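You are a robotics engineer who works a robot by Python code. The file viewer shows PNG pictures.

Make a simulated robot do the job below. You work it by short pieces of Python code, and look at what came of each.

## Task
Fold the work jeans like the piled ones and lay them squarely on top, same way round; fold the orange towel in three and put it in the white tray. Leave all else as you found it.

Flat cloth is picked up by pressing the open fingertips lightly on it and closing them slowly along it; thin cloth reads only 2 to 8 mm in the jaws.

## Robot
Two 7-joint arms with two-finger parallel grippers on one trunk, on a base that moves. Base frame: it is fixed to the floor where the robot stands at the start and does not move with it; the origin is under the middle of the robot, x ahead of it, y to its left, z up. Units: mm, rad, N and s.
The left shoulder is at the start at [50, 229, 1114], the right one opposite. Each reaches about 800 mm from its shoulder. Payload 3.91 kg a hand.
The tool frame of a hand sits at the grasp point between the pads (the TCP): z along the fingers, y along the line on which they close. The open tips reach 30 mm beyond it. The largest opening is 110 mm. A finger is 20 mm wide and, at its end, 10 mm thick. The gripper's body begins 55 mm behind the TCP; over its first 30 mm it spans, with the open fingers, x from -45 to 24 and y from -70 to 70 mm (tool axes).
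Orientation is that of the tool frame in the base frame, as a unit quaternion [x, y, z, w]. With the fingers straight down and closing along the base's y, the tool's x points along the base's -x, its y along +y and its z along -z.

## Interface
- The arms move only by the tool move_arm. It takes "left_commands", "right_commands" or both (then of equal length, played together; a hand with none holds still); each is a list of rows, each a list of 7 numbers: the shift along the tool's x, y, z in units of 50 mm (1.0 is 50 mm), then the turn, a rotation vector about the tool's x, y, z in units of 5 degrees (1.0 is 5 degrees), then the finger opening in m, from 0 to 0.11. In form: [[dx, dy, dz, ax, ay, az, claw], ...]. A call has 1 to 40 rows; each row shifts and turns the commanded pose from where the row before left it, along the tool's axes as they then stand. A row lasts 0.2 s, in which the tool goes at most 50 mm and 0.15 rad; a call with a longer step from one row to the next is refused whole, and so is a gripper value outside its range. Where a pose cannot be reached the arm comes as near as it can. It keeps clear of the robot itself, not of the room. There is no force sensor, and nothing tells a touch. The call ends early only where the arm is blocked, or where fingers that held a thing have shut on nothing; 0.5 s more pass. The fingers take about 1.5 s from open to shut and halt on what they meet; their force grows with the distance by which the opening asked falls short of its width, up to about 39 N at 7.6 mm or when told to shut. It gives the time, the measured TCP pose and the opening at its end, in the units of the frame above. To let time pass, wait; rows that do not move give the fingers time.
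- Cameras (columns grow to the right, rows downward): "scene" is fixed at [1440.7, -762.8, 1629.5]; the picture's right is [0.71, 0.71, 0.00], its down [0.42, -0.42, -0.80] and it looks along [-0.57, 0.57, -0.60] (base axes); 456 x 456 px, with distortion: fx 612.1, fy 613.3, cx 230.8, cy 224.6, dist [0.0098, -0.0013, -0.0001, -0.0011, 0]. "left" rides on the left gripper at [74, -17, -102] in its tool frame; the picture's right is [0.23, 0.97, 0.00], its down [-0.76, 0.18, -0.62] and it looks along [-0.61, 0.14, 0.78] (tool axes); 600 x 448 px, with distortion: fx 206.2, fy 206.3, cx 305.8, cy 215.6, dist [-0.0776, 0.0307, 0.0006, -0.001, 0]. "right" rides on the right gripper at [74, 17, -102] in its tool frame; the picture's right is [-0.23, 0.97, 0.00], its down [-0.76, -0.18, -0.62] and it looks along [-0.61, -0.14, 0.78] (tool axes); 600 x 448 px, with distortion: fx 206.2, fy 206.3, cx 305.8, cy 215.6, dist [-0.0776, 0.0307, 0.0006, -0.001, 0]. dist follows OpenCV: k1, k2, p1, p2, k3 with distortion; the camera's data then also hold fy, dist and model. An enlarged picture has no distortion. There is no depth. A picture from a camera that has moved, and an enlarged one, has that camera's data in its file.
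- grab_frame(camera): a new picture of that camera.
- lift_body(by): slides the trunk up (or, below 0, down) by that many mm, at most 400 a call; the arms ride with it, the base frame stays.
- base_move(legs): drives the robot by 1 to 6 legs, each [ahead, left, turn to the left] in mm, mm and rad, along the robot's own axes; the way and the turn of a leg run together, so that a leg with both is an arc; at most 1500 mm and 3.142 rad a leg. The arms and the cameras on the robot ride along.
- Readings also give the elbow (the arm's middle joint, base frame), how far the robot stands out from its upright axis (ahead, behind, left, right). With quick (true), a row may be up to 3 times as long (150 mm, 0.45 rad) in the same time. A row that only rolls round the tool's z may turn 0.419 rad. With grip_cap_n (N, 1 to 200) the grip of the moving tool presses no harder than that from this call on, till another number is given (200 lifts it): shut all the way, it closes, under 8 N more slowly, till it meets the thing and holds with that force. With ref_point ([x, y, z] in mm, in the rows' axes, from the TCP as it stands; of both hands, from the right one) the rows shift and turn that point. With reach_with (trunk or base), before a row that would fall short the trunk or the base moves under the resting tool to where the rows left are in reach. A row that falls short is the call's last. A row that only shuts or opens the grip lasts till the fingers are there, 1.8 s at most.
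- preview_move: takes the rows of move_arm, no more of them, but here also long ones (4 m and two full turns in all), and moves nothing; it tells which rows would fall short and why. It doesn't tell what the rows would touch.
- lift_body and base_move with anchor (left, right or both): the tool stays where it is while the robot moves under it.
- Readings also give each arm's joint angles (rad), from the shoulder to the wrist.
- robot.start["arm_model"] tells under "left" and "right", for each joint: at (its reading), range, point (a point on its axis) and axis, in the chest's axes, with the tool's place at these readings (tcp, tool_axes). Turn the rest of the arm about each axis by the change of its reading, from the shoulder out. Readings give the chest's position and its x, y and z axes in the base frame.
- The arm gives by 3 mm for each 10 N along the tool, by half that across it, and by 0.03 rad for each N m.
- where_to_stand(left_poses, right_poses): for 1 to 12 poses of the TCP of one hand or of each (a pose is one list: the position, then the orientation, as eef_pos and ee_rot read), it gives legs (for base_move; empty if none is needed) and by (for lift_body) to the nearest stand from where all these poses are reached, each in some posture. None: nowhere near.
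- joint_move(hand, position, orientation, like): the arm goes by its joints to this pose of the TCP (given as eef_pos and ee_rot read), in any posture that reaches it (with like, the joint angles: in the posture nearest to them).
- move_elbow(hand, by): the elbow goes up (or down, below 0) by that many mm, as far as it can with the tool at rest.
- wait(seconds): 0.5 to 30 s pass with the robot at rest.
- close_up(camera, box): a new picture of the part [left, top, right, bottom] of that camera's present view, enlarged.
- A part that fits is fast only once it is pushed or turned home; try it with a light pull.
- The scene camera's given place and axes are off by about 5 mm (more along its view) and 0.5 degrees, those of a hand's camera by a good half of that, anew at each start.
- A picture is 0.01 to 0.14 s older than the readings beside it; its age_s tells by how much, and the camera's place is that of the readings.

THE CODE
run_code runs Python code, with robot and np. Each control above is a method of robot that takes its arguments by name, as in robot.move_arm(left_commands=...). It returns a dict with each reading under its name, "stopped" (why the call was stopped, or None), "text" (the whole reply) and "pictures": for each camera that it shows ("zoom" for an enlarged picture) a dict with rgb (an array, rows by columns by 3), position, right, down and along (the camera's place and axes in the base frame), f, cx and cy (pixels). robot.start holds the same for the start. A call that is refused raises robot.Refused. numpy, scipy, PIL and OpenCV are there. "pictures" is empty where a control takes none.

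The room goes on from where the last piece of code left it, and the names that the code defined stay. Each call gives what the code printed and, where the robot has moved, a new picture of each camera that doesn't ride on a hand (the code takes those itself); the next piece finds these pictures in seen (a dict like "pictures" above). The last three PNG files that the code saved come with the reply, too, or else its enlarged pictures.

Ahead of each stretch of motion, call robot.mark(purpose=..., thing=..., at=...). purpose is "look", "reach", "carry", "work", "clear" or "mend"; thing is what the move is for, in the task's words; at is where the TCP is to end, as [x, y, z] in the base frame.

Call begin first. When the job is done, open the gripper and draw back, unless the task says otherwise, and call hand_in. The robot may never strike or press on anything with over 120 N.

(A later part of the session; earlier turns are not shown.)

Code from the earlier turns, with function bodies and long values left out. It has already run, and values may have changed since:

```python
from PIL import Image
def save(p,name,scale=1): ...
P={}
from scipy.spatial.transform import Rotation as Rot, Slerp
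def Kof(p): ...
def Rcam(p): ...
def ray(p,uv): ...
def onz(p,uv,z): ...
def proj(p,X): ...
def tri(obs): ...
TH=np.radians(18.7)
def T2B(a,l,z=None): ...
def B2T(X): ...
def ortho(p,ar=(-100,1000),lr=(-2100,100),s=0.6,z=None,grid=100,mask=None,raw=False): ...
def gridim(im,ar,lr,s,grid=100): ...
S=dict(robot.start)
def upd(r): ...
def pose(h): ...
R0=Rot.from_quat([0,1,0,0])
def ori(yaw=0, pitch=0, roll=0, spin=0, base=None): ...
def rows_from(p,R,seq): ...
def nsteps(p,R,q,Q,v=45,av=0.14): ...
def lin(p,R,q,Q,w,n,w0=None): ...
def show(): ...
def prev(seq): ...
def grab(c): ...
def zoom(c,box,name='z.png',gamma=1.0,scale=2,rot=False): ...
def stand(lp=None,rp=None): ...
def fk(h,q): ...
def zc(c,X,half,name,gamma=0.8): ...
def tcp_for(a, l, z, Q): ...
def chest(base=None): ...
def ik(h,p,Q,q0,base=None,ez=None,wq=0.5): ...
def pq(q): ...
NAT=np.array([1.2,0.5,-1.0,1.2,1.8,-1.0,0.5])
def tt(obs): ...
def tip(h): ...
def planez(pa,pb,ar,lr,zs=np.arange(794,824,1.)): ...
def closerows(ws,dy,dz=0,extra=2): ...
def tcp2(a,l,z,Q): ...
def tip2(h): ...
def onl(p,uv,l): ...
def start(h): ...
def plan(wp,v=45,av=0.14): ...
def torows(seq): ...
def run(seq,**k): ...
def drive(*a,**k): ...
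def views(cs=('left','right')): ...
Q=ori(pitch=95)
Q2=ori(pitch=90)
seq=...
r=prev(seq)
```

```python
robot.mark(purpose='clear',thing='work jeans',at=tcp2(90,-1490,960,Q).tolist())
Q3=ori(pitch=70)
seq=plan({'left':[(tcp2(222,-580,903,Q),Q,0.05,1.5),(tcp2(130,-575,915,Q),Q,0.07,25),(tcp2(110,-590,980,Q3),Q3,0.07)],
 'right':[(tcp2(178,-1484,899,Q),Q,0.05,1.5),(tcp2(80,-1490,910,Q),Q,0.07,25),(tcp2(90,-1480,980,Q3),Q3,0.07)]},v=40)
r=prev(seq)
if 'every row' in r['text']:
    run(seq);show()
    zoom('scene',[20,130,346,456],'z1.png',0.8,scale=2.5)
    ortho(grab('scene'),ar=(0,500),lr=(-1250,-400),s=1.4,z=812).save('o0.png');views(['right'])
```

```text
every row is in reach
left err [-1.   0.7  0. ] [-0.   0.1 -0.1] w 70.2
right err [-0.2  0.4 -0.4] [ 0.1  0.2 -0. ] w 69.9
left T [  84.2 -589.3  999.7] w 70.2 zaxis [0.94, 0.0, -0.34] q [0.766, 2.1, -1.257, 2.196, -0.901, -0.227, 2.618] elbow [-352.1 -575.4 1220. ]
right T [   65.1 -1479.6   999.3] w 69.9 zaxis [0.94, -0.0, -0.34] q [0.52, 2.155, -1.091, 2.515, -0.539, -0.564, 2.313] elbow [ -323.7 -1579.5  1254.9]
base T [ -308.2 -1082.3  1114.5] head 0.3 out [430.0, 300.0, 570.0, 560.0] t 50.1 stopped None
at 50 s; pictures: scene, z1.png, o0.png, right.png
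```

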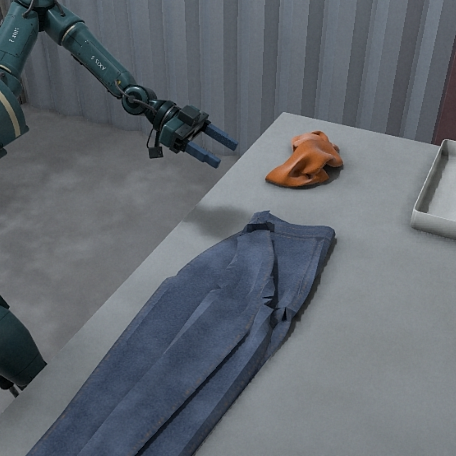

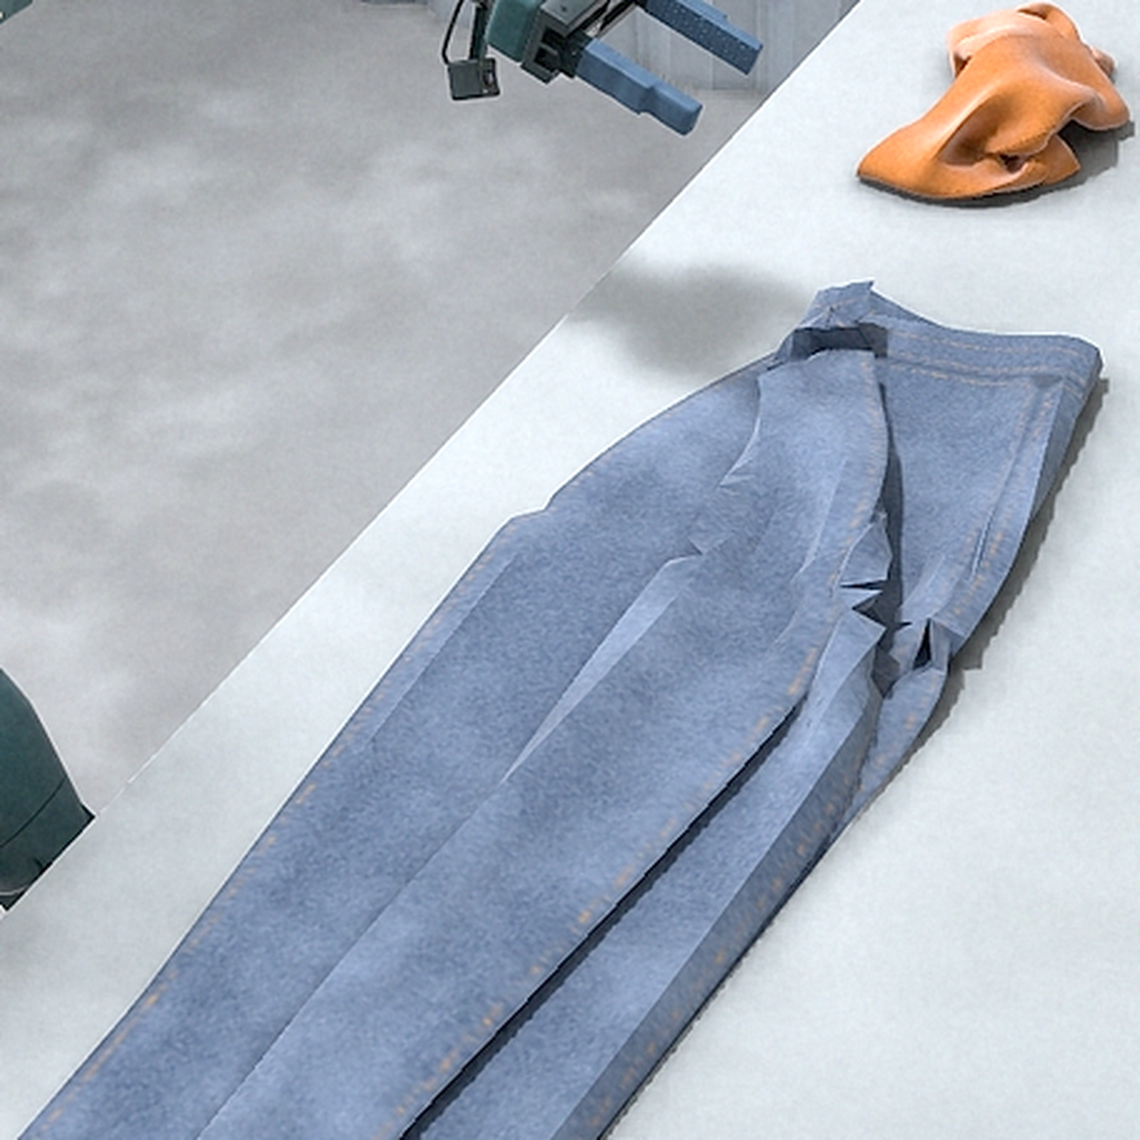

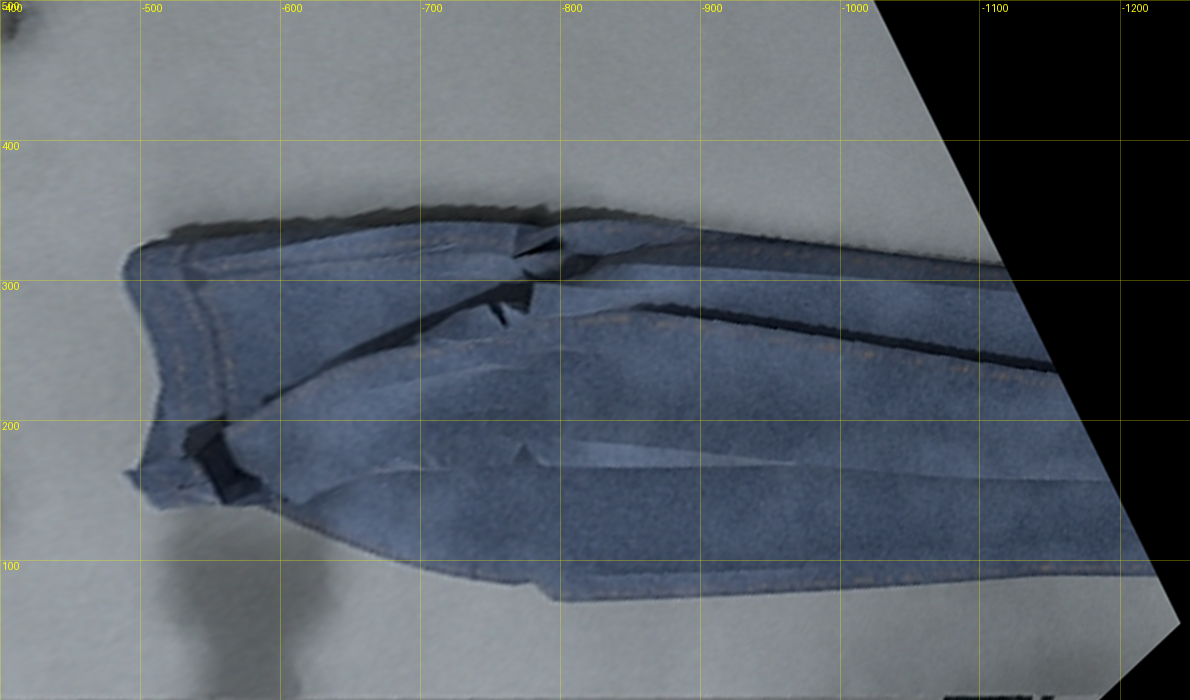

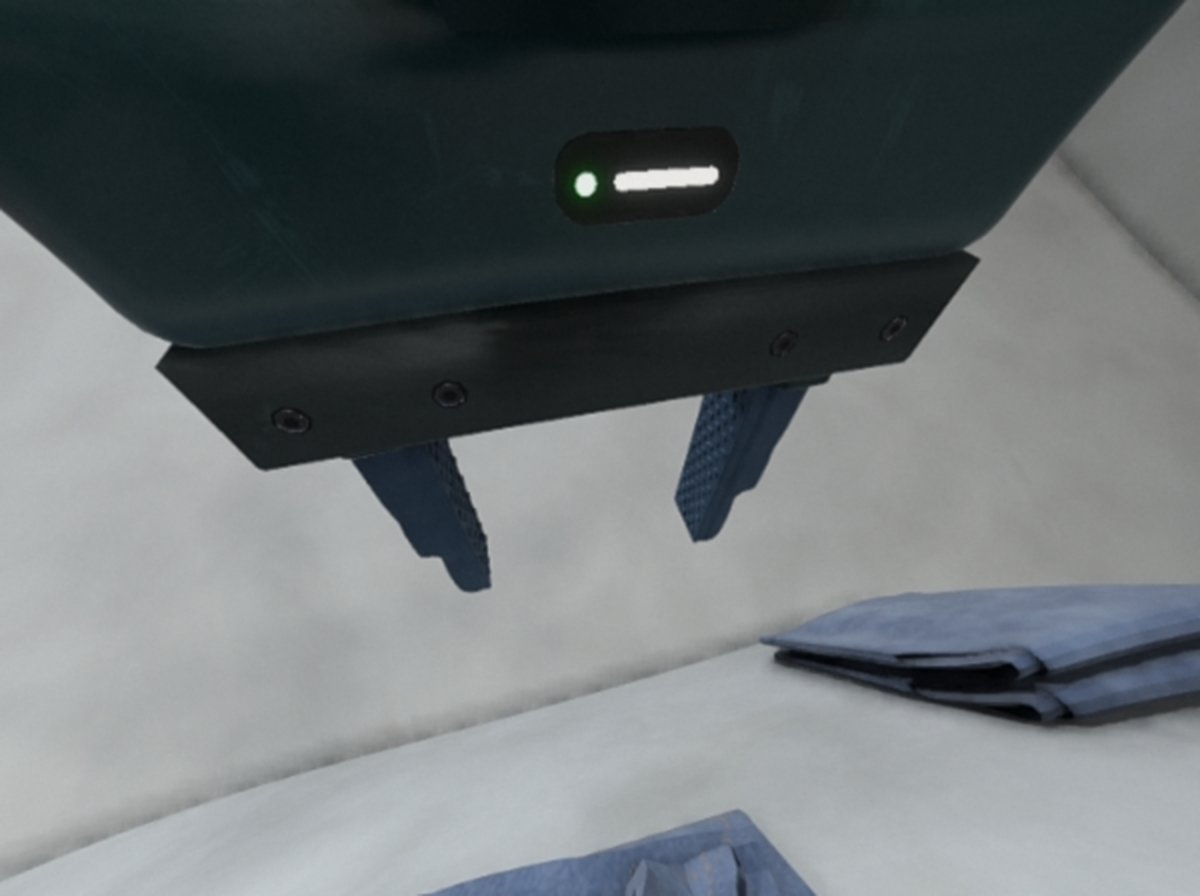

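```python
def tcp0(a,l,z,Q): return T2B(a,l,z)-Q.apply([0,0,30])
def tip0(h):
    p,Q=pose(h);return B2T(p+Q.apply([0,0,30]))
QL=ori(yaw=-90);QR=ori(yaw=90)
seq=plan({'left':[(tcp0(230,-700,960,QL),QL,0.05)],'right':[(tcp0(220,-1440,960,QR),QR,0.05)]})
robot.mark(purpose='mend',thing='work jeans, folded-back edge of the upper leg',at=tcp0(270,-800,810,QL).tolist())
r=prev(seq)
if 'every row' in r['text']:
    run(seq);show()
    views()
    zoom('scene',[200,190,350,340],'z1.png',0.8,scale=2.5)
```

```text
every row is in reach
left err [-0.9  0.8 -0.8] [ 0.2  0.1 -0.1] w 50.2
right err [ 0.4 -0.2  0.3] [ 0.3 -0.2 -0. ] w 49.9
left T [ 229.1 -699.2  989.2] w 50.2 zaxis [-0.0, 0.0, -1.0] q [1.351, 0.848, -0.972, 1.267, -1.855, 1.934, 1.888] elbow [ -45.4 -629.7 1079.1]
right T [  220.4 -1440.2   990.3] w 49.9 zaxis [0.0, 0.0, -1.0] q [-0.801, 2.492, 0.422, 1.375, -0.813, 1.19, 1.796] elbow [  -61.  -1490.2  1276.9]
base T [ -308.2 -1082.3  1115.1] head 0.3 out [590.0, 300.0, 520.0, 480.0] t 54.0 stopped None
at 54 s; pictures: scene, left.png, right.png, z1.png
```

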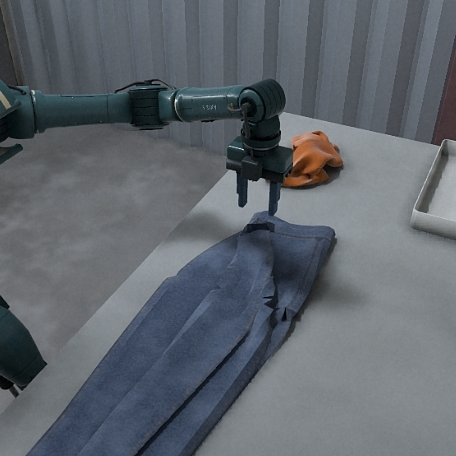

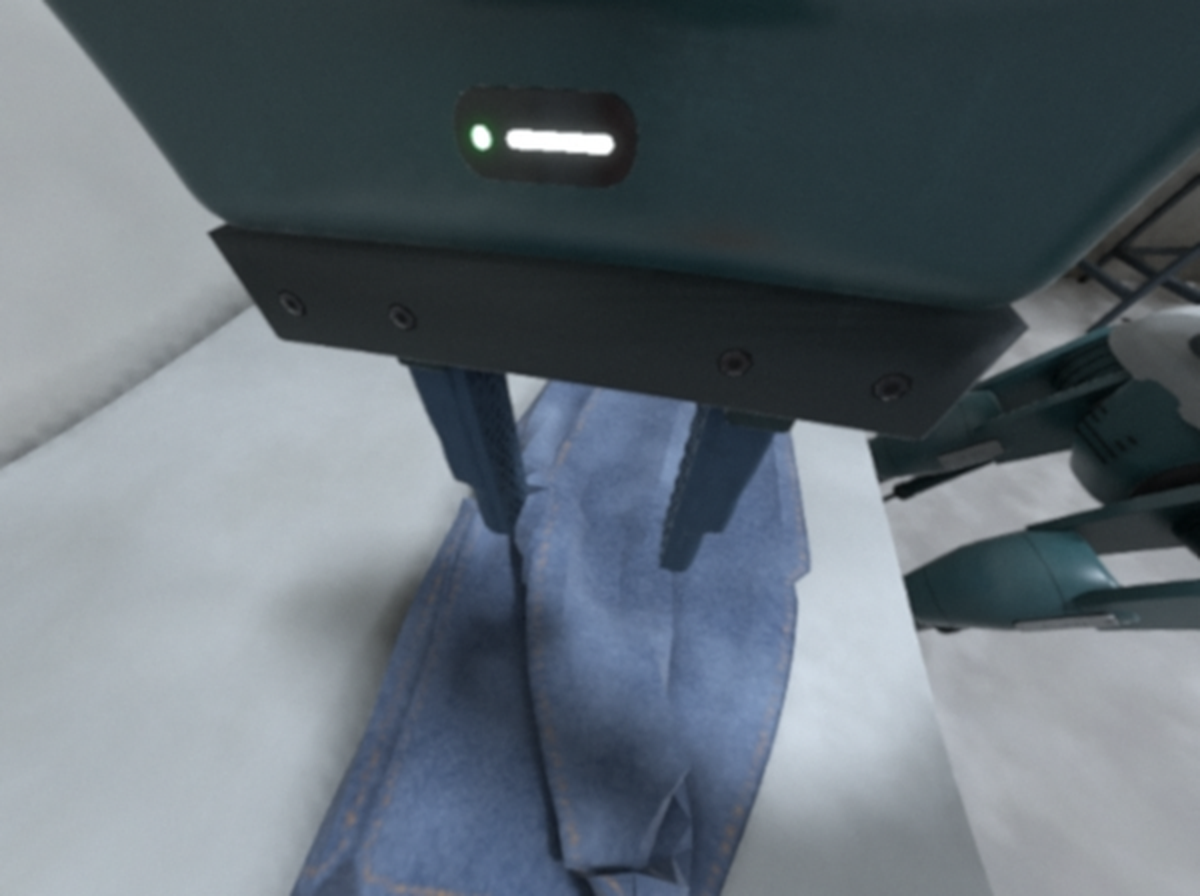

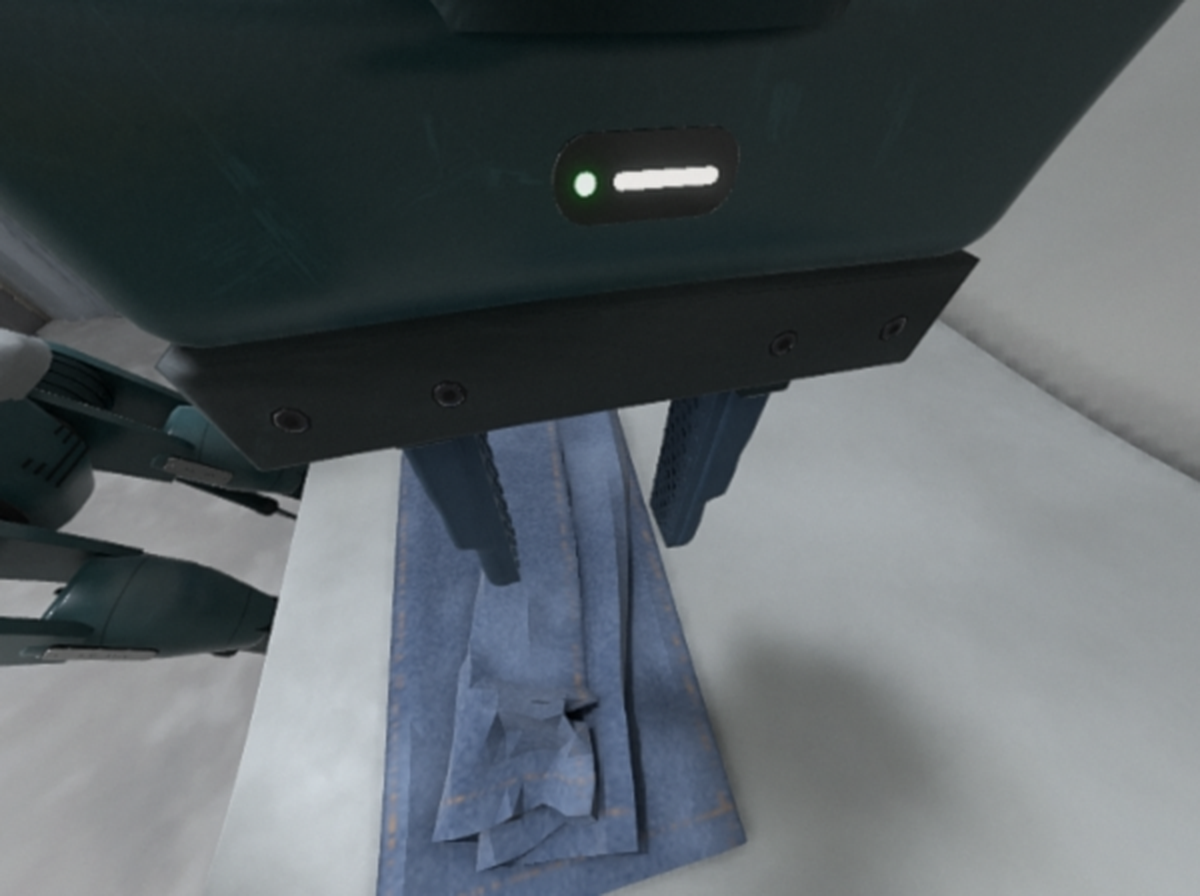

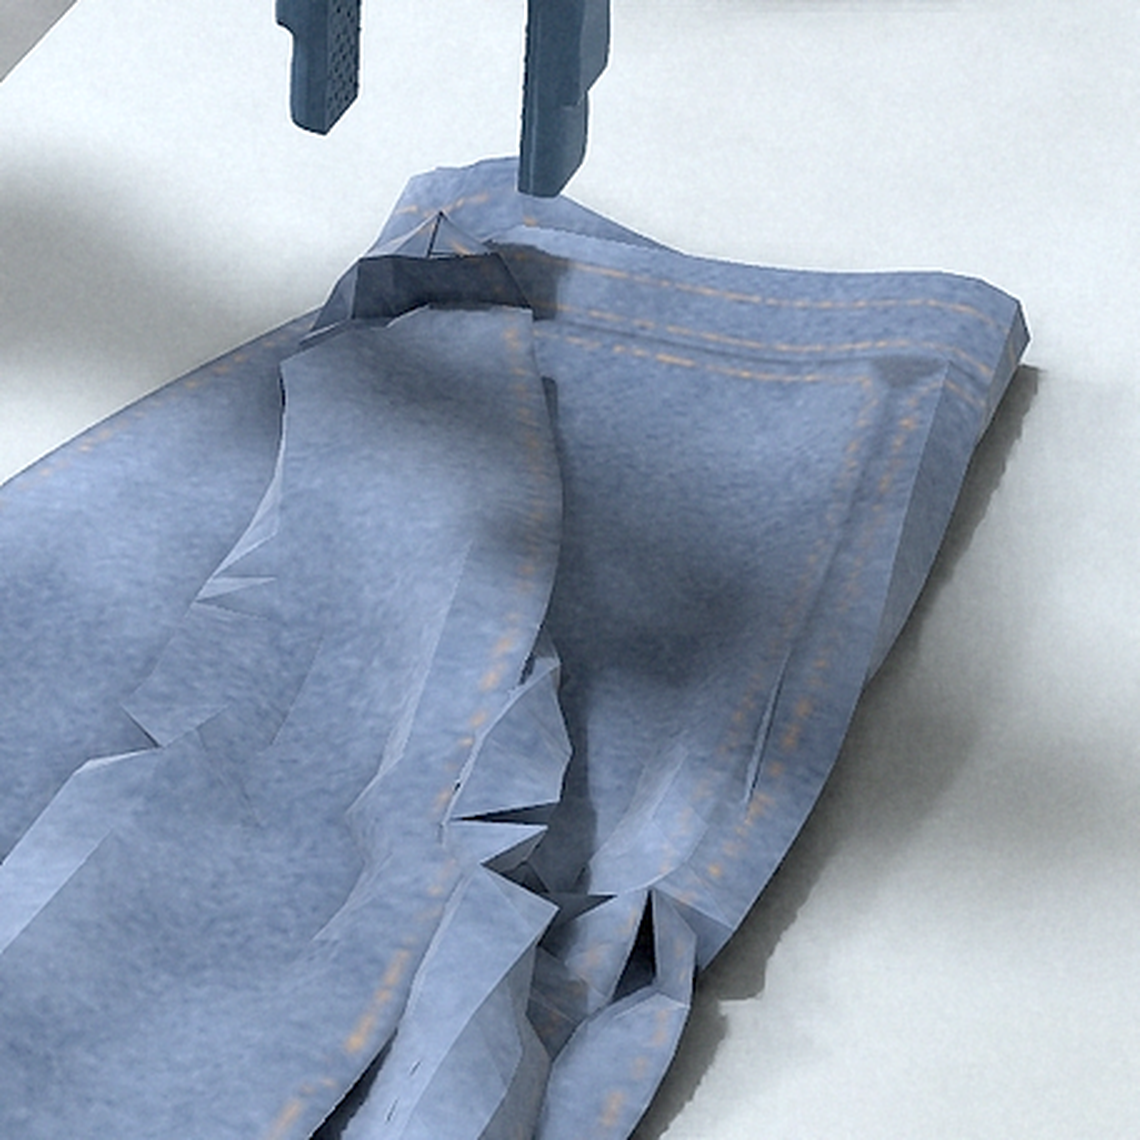

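```python
ZT=795.
ZR=zoom('right',[200,0,500,224],'z.png',0.8,rot=True)
ortho(ZR,ar=(50,350),lr=(-1600,-1150),s=2.8,z=808,grid=50).save('o1.png')
ZL=zoom('left',[150,0,480,246],'z2.png',0.8,rot=True)
ortho(ZL,ar=(30,380),lr=(-1000,-530),s=2.6,z=812,grid=50).save('o2.png')
Image.open('z.png').save('z3.png')
PL4,PR4=P['left'],P['right']
```

```text
at 54 s; pictures: z2.png, o2.png, z3.png
```

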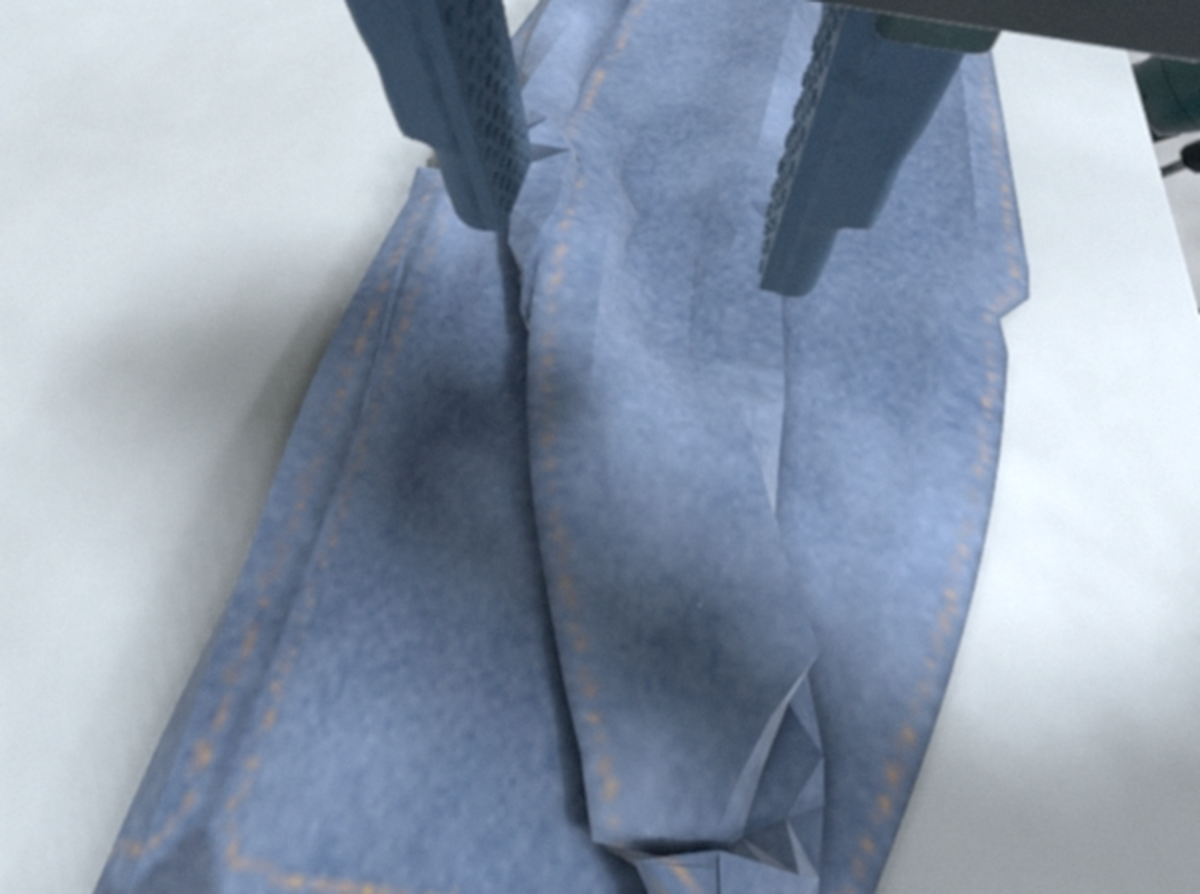

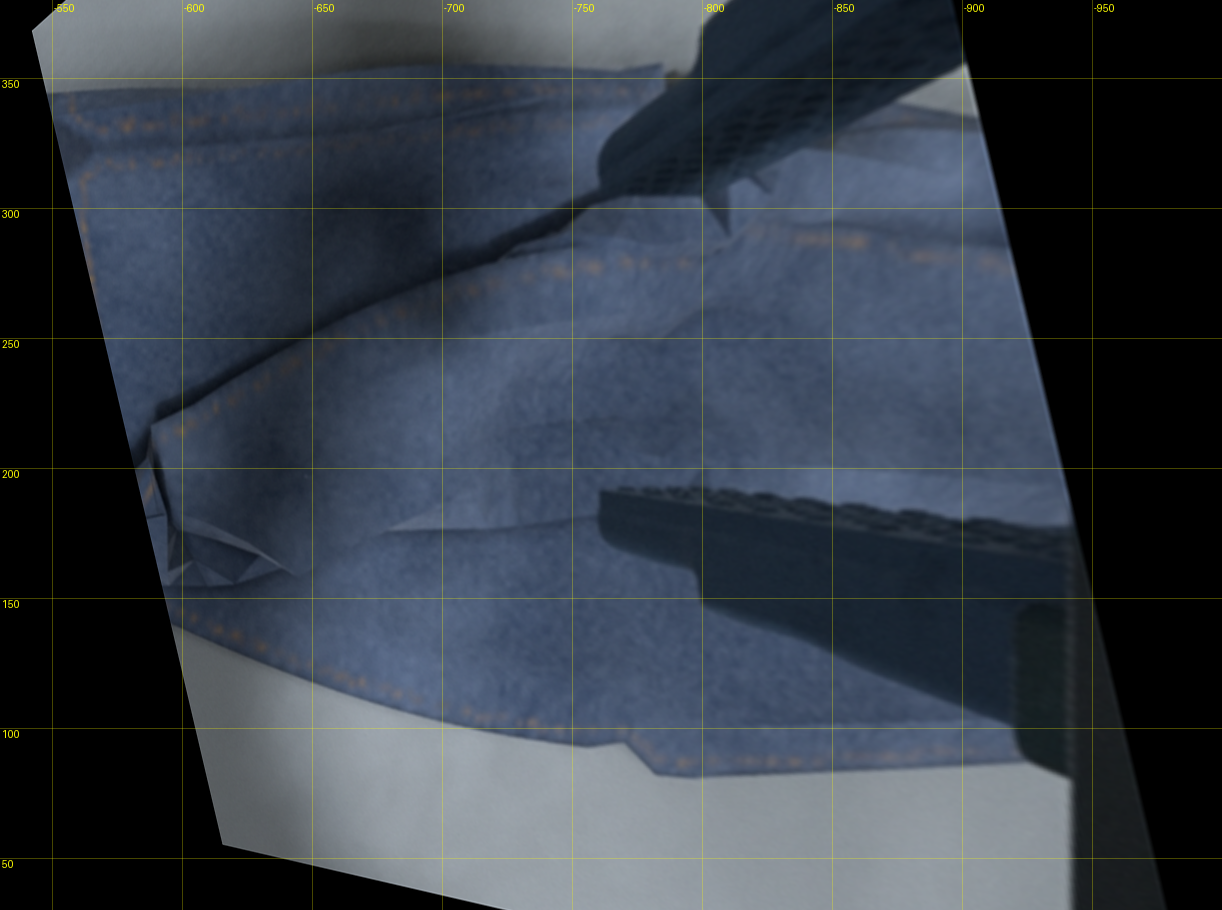

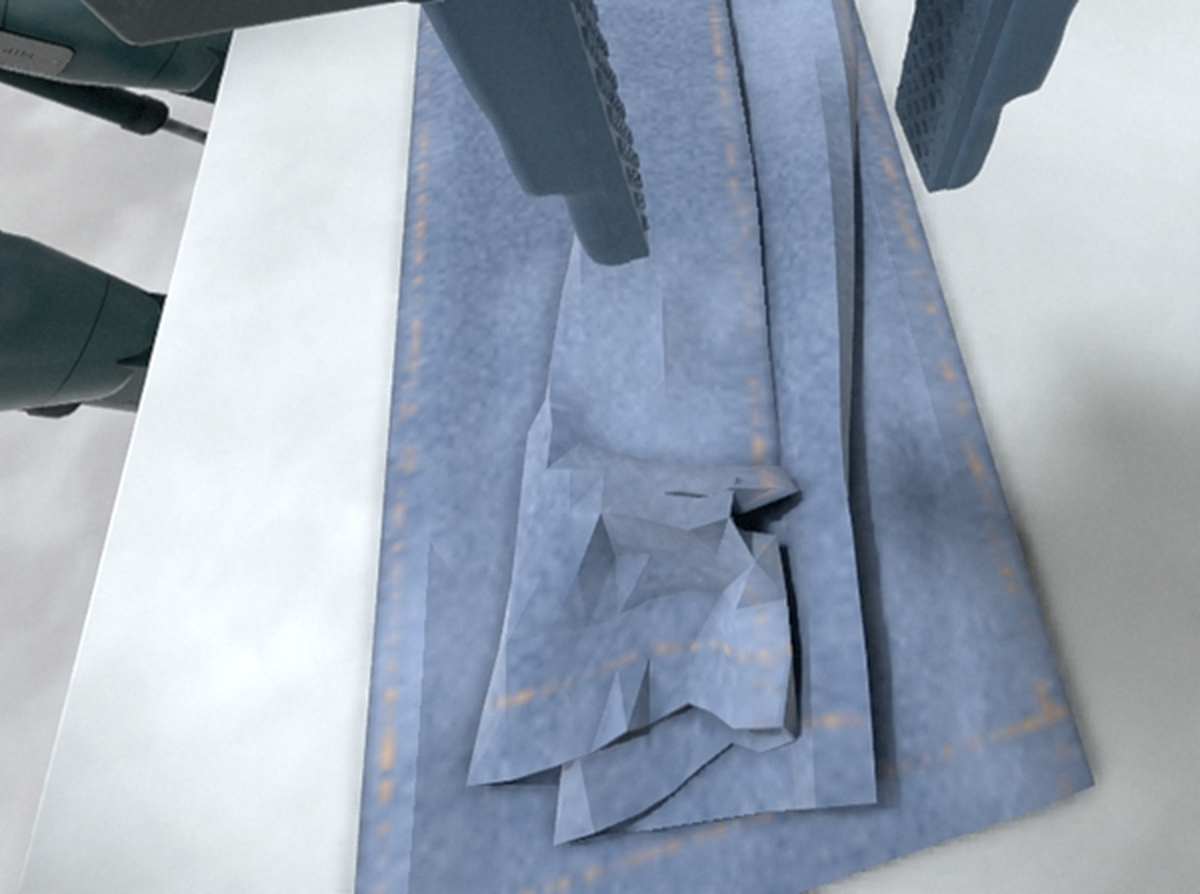

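View /workdir/runs/start0/o1.png

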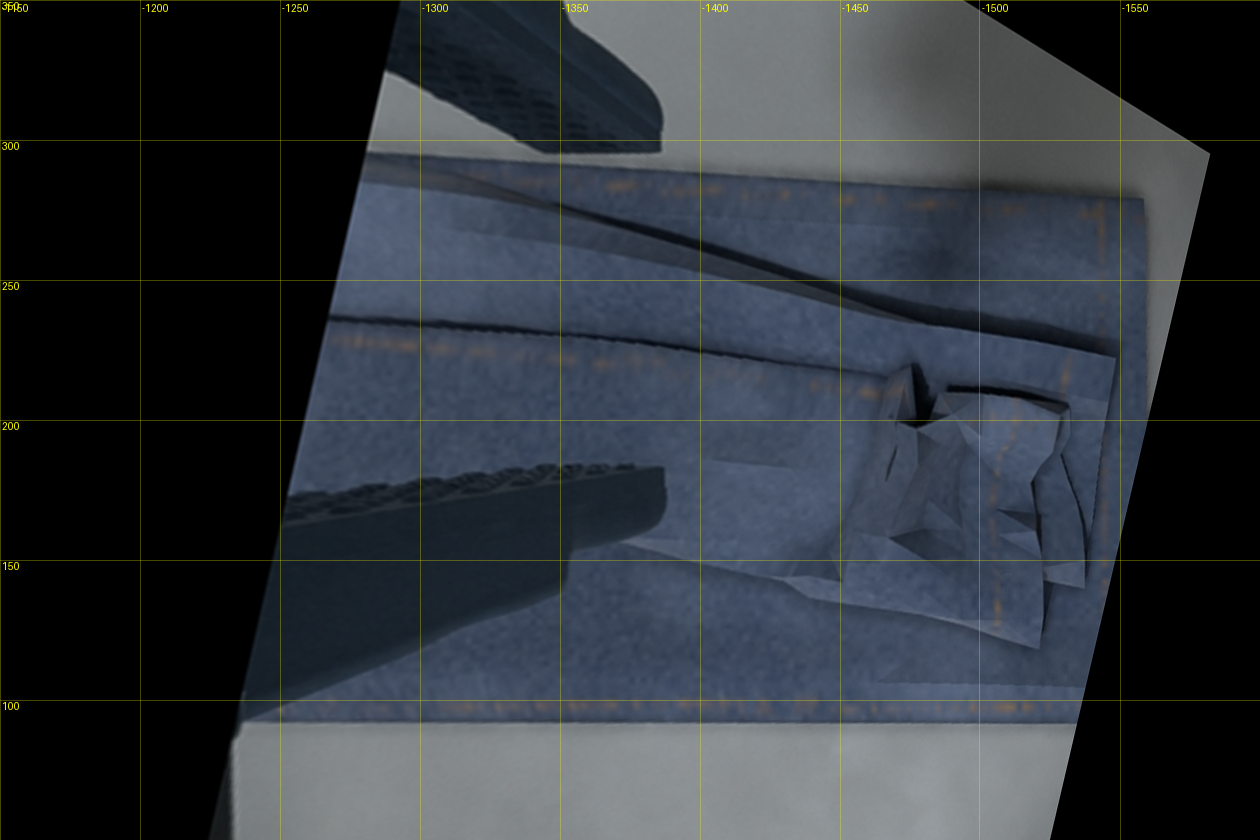

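```python
def oriX(yaw,lean=0,side=0):
    # fingers down with given yaw, then leaned forward (+a) by lean and to the left (+l) by side, in table axes
    return Rot.from_euler('z',TH)*Rot.from_euler('x',np.radians(side))*Rot.from_euler('y',-np.radians(lean))*Rot.from_euler('z',np.radians(yaw))*R0
QL2=oriX(-90,45);QR2=oriX(90,45)
seq=plan({'left':[(tcp0(277,-880,860,QL),QL,0.047),(tcp0(277,-880,803,QL),QL,0.047),(tcp0(200,-880,900,QL),QL,0.0),(tcp0(100,-880,820,QL2),QL2,0.0)],
 'right':[(tcp0(197,-1510,860,QR),QR,0.047),(tcp0(197,-1510,803,QR),QR,0.047),(tcp0(220,-1520,950,QR),QR,0.0),(tcp0(110,-1540,820,QR2),QR2,0.0)]})
prev(seq)
for h in seq:
  for q0 in (np.array(S[h+'_joint angles']),NAT):
    q=q0
    for p,Q,w in seq[h][::3]+seq[h][-1:]:
        q,e,el=ik(h,p,Q,q);print(h,pq(q),round(e,1),el)
    print()
```

```text
left hand would fall short: row 17 (row 17: joint 5, 7 at its end (1 is at the shoulder); short by 8.0 mm and 0.052 rad; another posture of the arm reaches the last pose; with reach_with the robot looks for a place from which the rows are in reach)
left [1.32, 0.78, -0.99, 1.28, -1.87, 1.9, 1.96] 0.0 [ -32.2 -644.6 1068.6]
left [1.27, 0.54, -1.06, 1.2, -1.95, 1.79, 2.12] 0.0 [   6.3 -707.1 1041.6]
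left [1.17, 0.43, -1.11, 1.08, -2.02, 1.64, 2.12] 0.0 [  11.6 -739.  1011.3]
left [1.19, 0.59, -1.05, 1.47, -1.92, 1.83, 2.32] 0.0 [  -6.5 -694.1 1025.6]
left [1.04, 0.8, -1.02, 1.97, -2.08, 1.7, 2.55] 0.0 [ -56.6 -641.5 1008.6]
left [0.75, 1.0, -1.13, 2.37, -2.68, 1.46, 2.82] 0.0 [-128.3 -601.6  986.1]
left [0.86, 1.07, -1.4, 2.43, -2.85, 1.38, 2.99] 11.7 [-130.5 -590.  1009.1]

left [1.52, 0.84, -1.33, 1.28, 1.48, -1.75, -1.15] 0.0 [ -38.4 -633.1 1108.2]
left [1.43, 0.59, -1.38, 1.2, 1.42, -1.64, -0.98] 0.0 [   7.2 -694.5 1082.5]
left [1.33, 0.47, -1.42, 1.08, 1.36, -1.5, -0.97] 0.0 [  18.6 -728.3 1048.5]
left [1.4, 0.65, -1.38, 1.47, 1.43, -1.65, -0.77] 0.0 [  -3.6 -679.1 1075.5]
left [1.32, 0.87, -1.37, 1.97, 1.2, -1.51, -0.5] 0.0 [ -50.6 -626.6 1066.3]
left [1.07, 1.04, -1.48, 2.37, 0.5, -1.38, -0.16] 0.0 [-106.5 -594.2 1033. ]
left [0.95, 1.07, -1.56, 2.44, 0.18, -1.37, -0.05] 0.0 [-122.9 -590.1 1018.5]

right [-0.82, 2.46, 0.4, 1.39, -0.84, 1.15, 1.78] 0.0 [  -61.4 -1497.7  1269. ]
right [-0.91, 2.38, 0.35, 1.39, -0.89, 1.04, 1.72] 0.0 [  -63.1 -1519.5  1240.6]
right [-1.1, 2.36, 0.36, 1.34, -0.91, 0.89, 1.68] 0.0 [  -44.9 -1521.9  1201.1]
right [-0.89, 2.37, 0.38, 1.28, -0.86, 1.15, 1.63] 0.0 [  -65.4 -1519.8  1243.6]
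right [-0.59, 2.18, 0.16, 1.67, -1.13, 0.81, 1.81] 0.0 [ -138.5 -1562.8  1253.4]
right [-0.0, 1.85, -0.57, 2.05, -2.2, 0.4, 2.49] 0.0 [ -237.1 -1611.1  1191.1]
right [0.37, 1.8, -1.05, 2.09, -2.85, 0.33, 2.98] 0.0 [ -263.9 -1616.6  1167.6]

right [1.48, 0.97, -1.28, 1.39, 1.48, -1.77, -1.16] 0.0 [  -62.5 -1553.5  1103. ]
right [1.36, 1.06, -1.31, 1.39, 1.46, -1.63, -1.25] 0.0 [  -89.1 -1571.1  1085.6]
right [1.23, 1.06, -1.36, 1.34, 1.43, -1.45, -1.3] 0.0 [  -94.7 -1571.   1062.7]
right [1.44, 1.03, -1.3, 1.28, 1.46, -1.7, -1.34] 0.0 [  -80.2 -1566.2  1097.2]
right [1.35, 1.33, -1.3, 1.67, 1.44, -1.39, -1.23] 0.0 [ -162.3 -1606.4  1099.8]
right [1.21, 1.7, -1.59, 2.05, 1.05, -0.63, -0.95] 0.0 [ -273.1 -1620.6  1122.1]
right [1.27, 1.77, -1.82, 2.09, 0.63, -0.42, -0.64] 0.0 [ -295.7 -1618.5  1122.8]
at 54 s; pictures: scene
```

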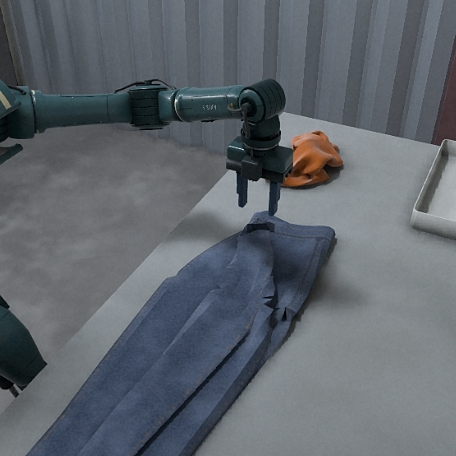

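```python
seq=plan({'left':[(tcp0(274,-880,862,QL),QL,0.047)],'right':[(tcp0(197,-1508,862,QR),QR,0.047)]},v=40)
run(seq);show()
for c in('left','right'): P[c]=grab(c)
PL5,PR5=P['left'],P['right']
ZR5=zoom('right',[160,10,460,234],'z1.png',0.8,rot=True)
ZL5=zoom('left',[160,10,460,234],'z2.png',0.8,rot=True)
ortho(ZR5,ar=(80,300),lr=(-1580,-1380),s=4,z=808,grid=50).save('o1.png')
```

```text
left err [-0.5  0.8 -0.1] [-0.1 -0.2 -0. ] w 47.3
right err [0.3 0.2 0.7] [ 0.2 -0.1 -0.1] w 47.0
left T [ 273.5 -879.2  891.9] w 47.3 zaxis [0.0, -0.0, -1.0] q [1.316, 0.482, -1.208, 1.154, -1.874, 1.691, 2.178] elbow [  16.5 -723.7 1051. ]
right T [  197.3 -1507.8   892.7] w 47.0 zaxis [0.0, 0.0, -1.0] q [-0.951, 2.323, 0.389, 1.389, -0.953, 1.03, 1.717] elbow [  -66.5 -1530.7  1226.1]
base T [ -308.2 -1082.3  1115.3] head 0.3 out [640.0, 300.0, 430.0, 530.0] t 55.9 stopped None
at 56 s; pictures: scene, z1.png, z2.png, o1.png
```

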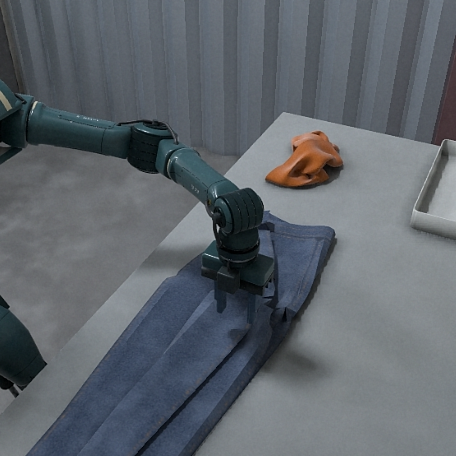

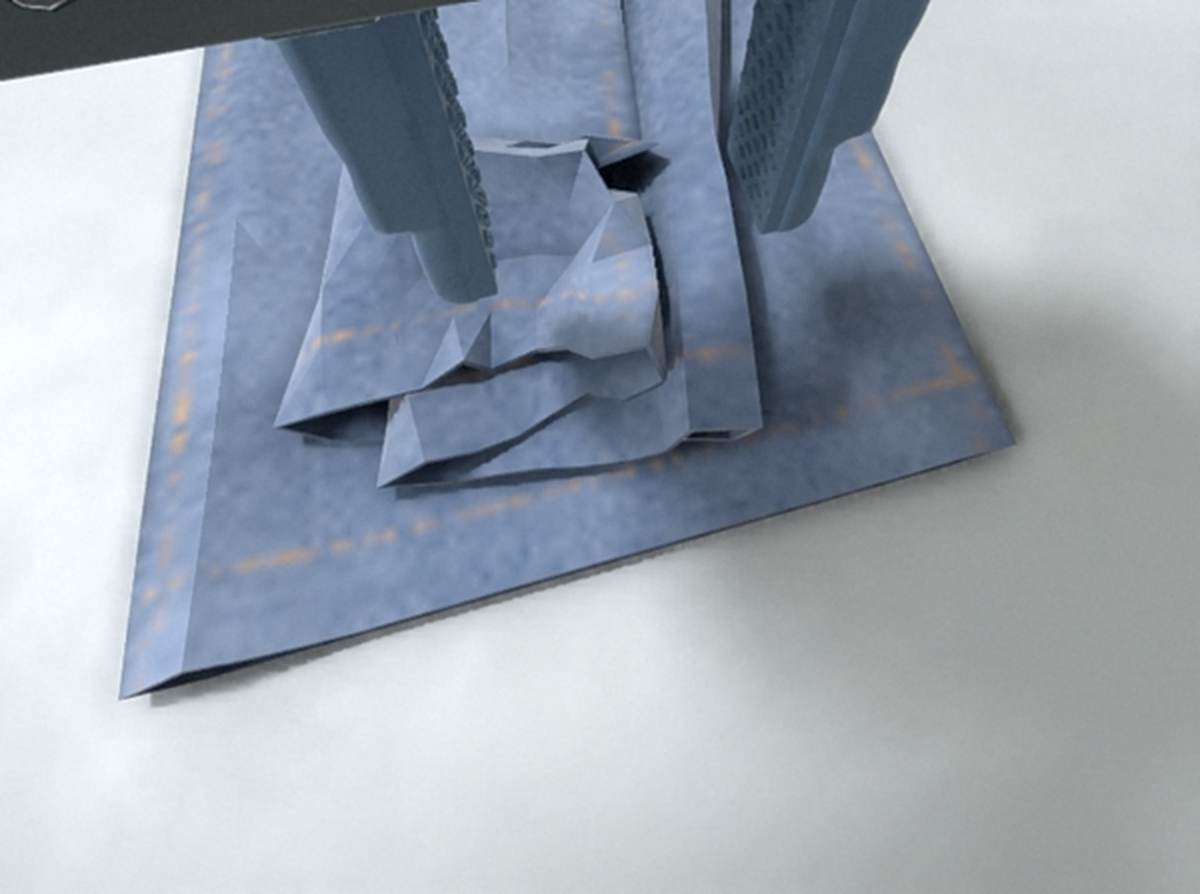

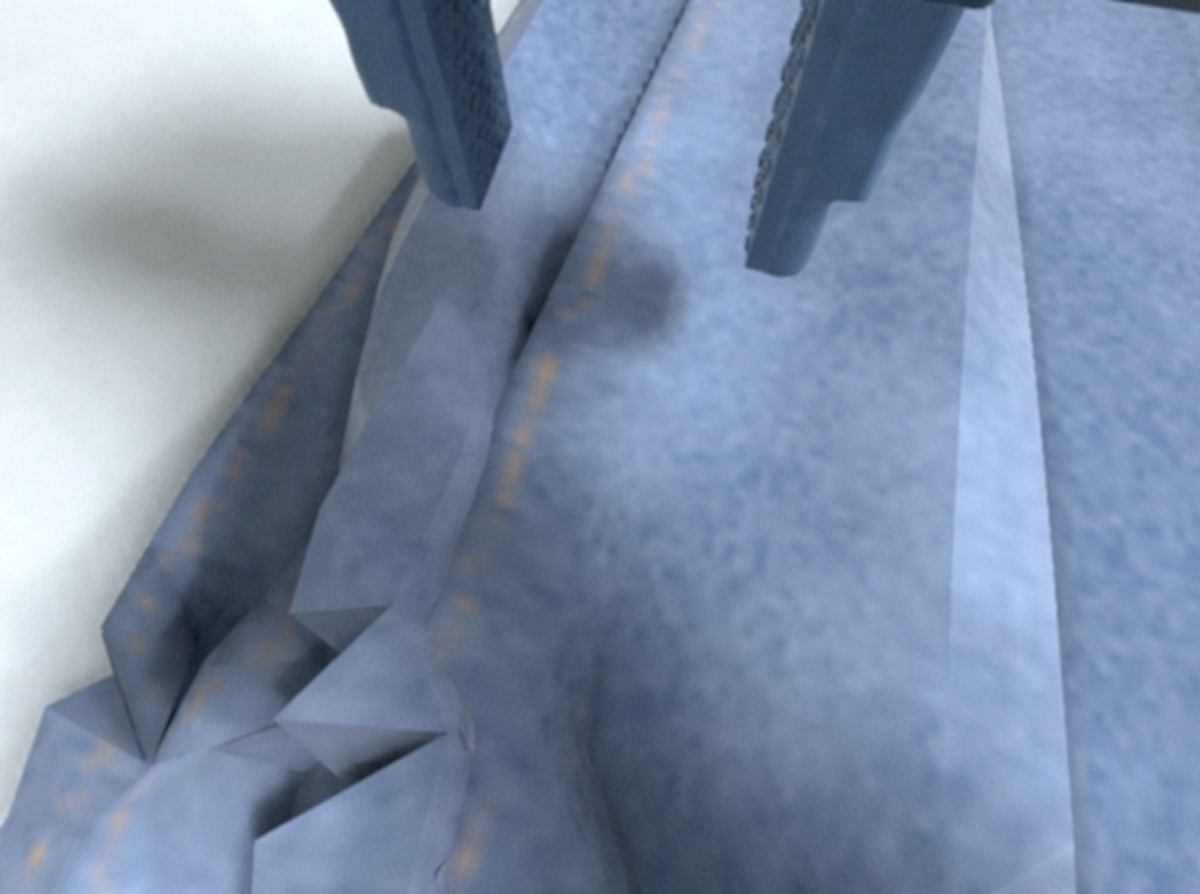

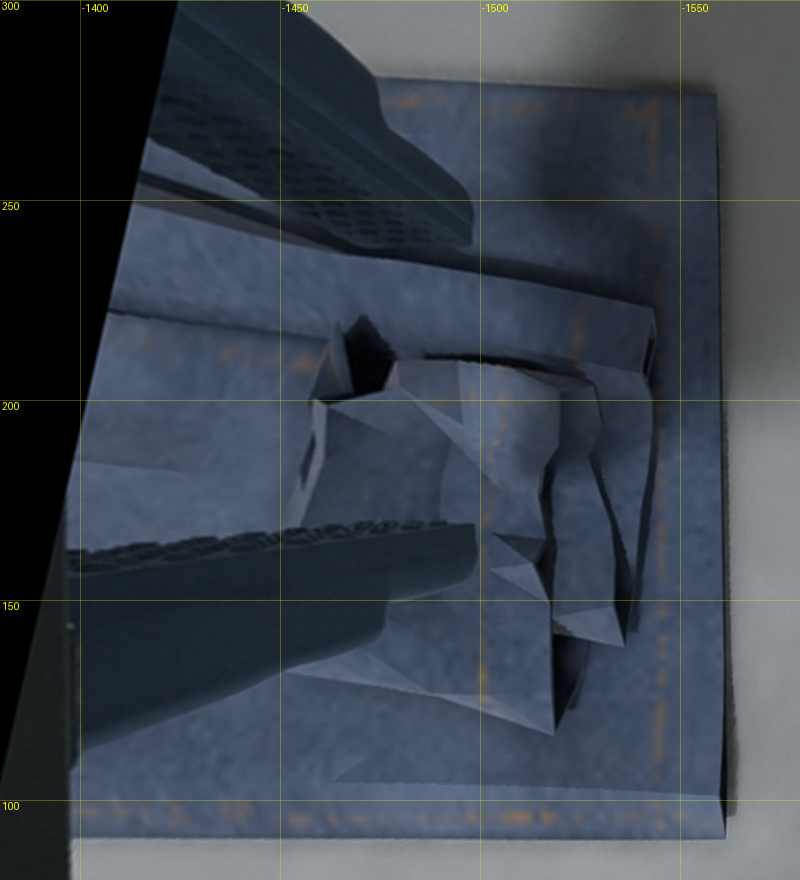

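```python
def un(uv,W=600,H=448,s=2): return ((W*s-uv[0])/s-.5,(H*s-uv[1])/s-.5)
for a,b,n in[((1094,785),(1015,442),'lower inner corner'),((876,802),(761,429),'upper inner corner'),((798,739),(664,381),'strip corner'),((469,784),(276,427),'fold'),((555,844),(378,487),'fold2'),((800,493),(656,144),'ridge edge'),((733,514),(586,139),'ridge top'),((780,730),(650,348),'corner top')]:
    print(n,end=' ');tt([(ZR,un(a)),(ZR5,un(b))])
print('left');tt([(ZL,un((570,149))),(ZL5,un((444,733)))]);tt([(ZL,un((418,168))),(ZL5,un((48,705)))])
print(planez(PL4,PL5,(225,285),(-900,-830),np.arange(795,835,1.)))
ortho(ZL5,ar=(150,360),lr=(-1000,-780),s=4,z=812,grid=50).save('o1.png')
```

```text
lower inner corner [  279.5 -1558.2   803.8] [array([1.5, 0.9]), array([-1.8, -0.7])]
upper inner corner [  220.3 -1546.1   821.1] [array([1.8, 0.6]), array([-2.2, -0.5])]
strip corner [  204.  -1530.7   816.3] [array([2.2, 0.3]), array([-2.6, -0.3])]
fold [  119.8 -1520.5   814.7] [array([ 1.9, -0.9]), array([-2.3,  0.6])]
fold2 [  140.1 -1536.6   811.6] [array([ 1.8, -0.6]), array([-2.2,  0.4])]
ridge edge [  216.5 -1477.9   829.4] [array([3.5, 0.2]), array([-4.1, -0.2])]
ridge top [  197.4 -1480.6   842. ] [array([2.2, 0. ]), array([-2.6, -0.1])]
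corner top [  200.5 -1527.5   830.4] [array([1. , 0.1]), array([-1.2, -0.1])]
left
[ 282.8 -796.1  836.4] [array([0.4, 0.1]), array([-1. , -0.1])]
[ 354.2 -782.5  817.6] [array([1.1, 0.6]), array([-3.3, -1.1])]
[(0.42, np.float64(803.0), 7), (0.41, np.float64(807.0), 2), (0.41, np.float64(806.0), 3)]
at 56 s; pictures: o1.png
```

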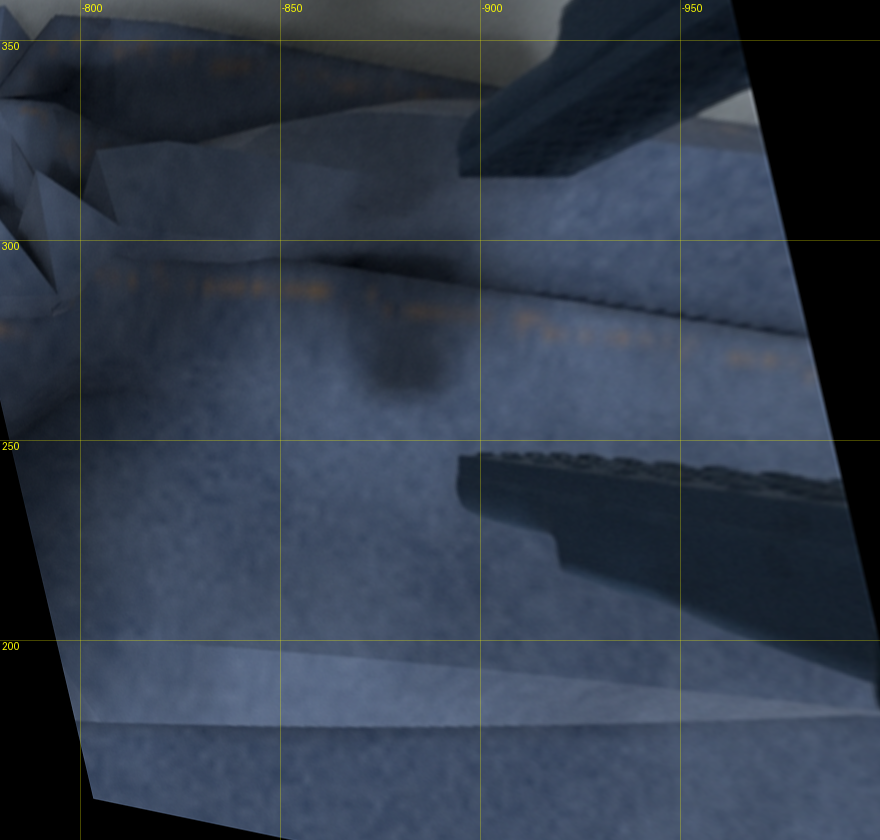

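```python
seq=plan({'left':[(tcp0(272,-920,835,QL),QL,0.042),(tcp0(272,-920,804,QL),QL,0.042,12)],'right':[(tcp0(190,-1513,845,QR),QR,0.040),(tcp0(190,-1513,812,QR),QR,0.040,12)]},v=30)
run(seq);show()
zoom('right',[190,70,410,234],'z1.png',0.8,rot=True)
zoom('left',[190,70,410,234],'z2.png',0.8,rot=True)
```

```text
left err [-0.8  0.7  2.3] [-0.1 -0.2  0.1] w 42.3
right err [-0.1  0.2  1.4] [ 0.3 -0.1 -0.1] w 40.0
left T [ 271.2 -919.3  836.3] w 42.3 zaxis [0.0, -0.0, -1.0] q [1.239, 0.389, -1.251, 1.101, -1.927, 1.592, 2.224] elbow [  21.2 -751.6 1026. ]
right T [  189.9 -1512.8   843.4] w 40.0 zaxis [0.01, 0.0, -1.0] q [-1.059, 2.32, 0.379, 1.381, -0.962, 0.918, 1.709] elbow [  -57.1 -1531.7  1205. ]
base T [ -308.2 -1082.4  1115.4] head 0.3 out [630.0, 300.0, 400.0, 530.0] t 57.4 stopped None
at 57 s; pictures: scene, z1.png, z2.png
```

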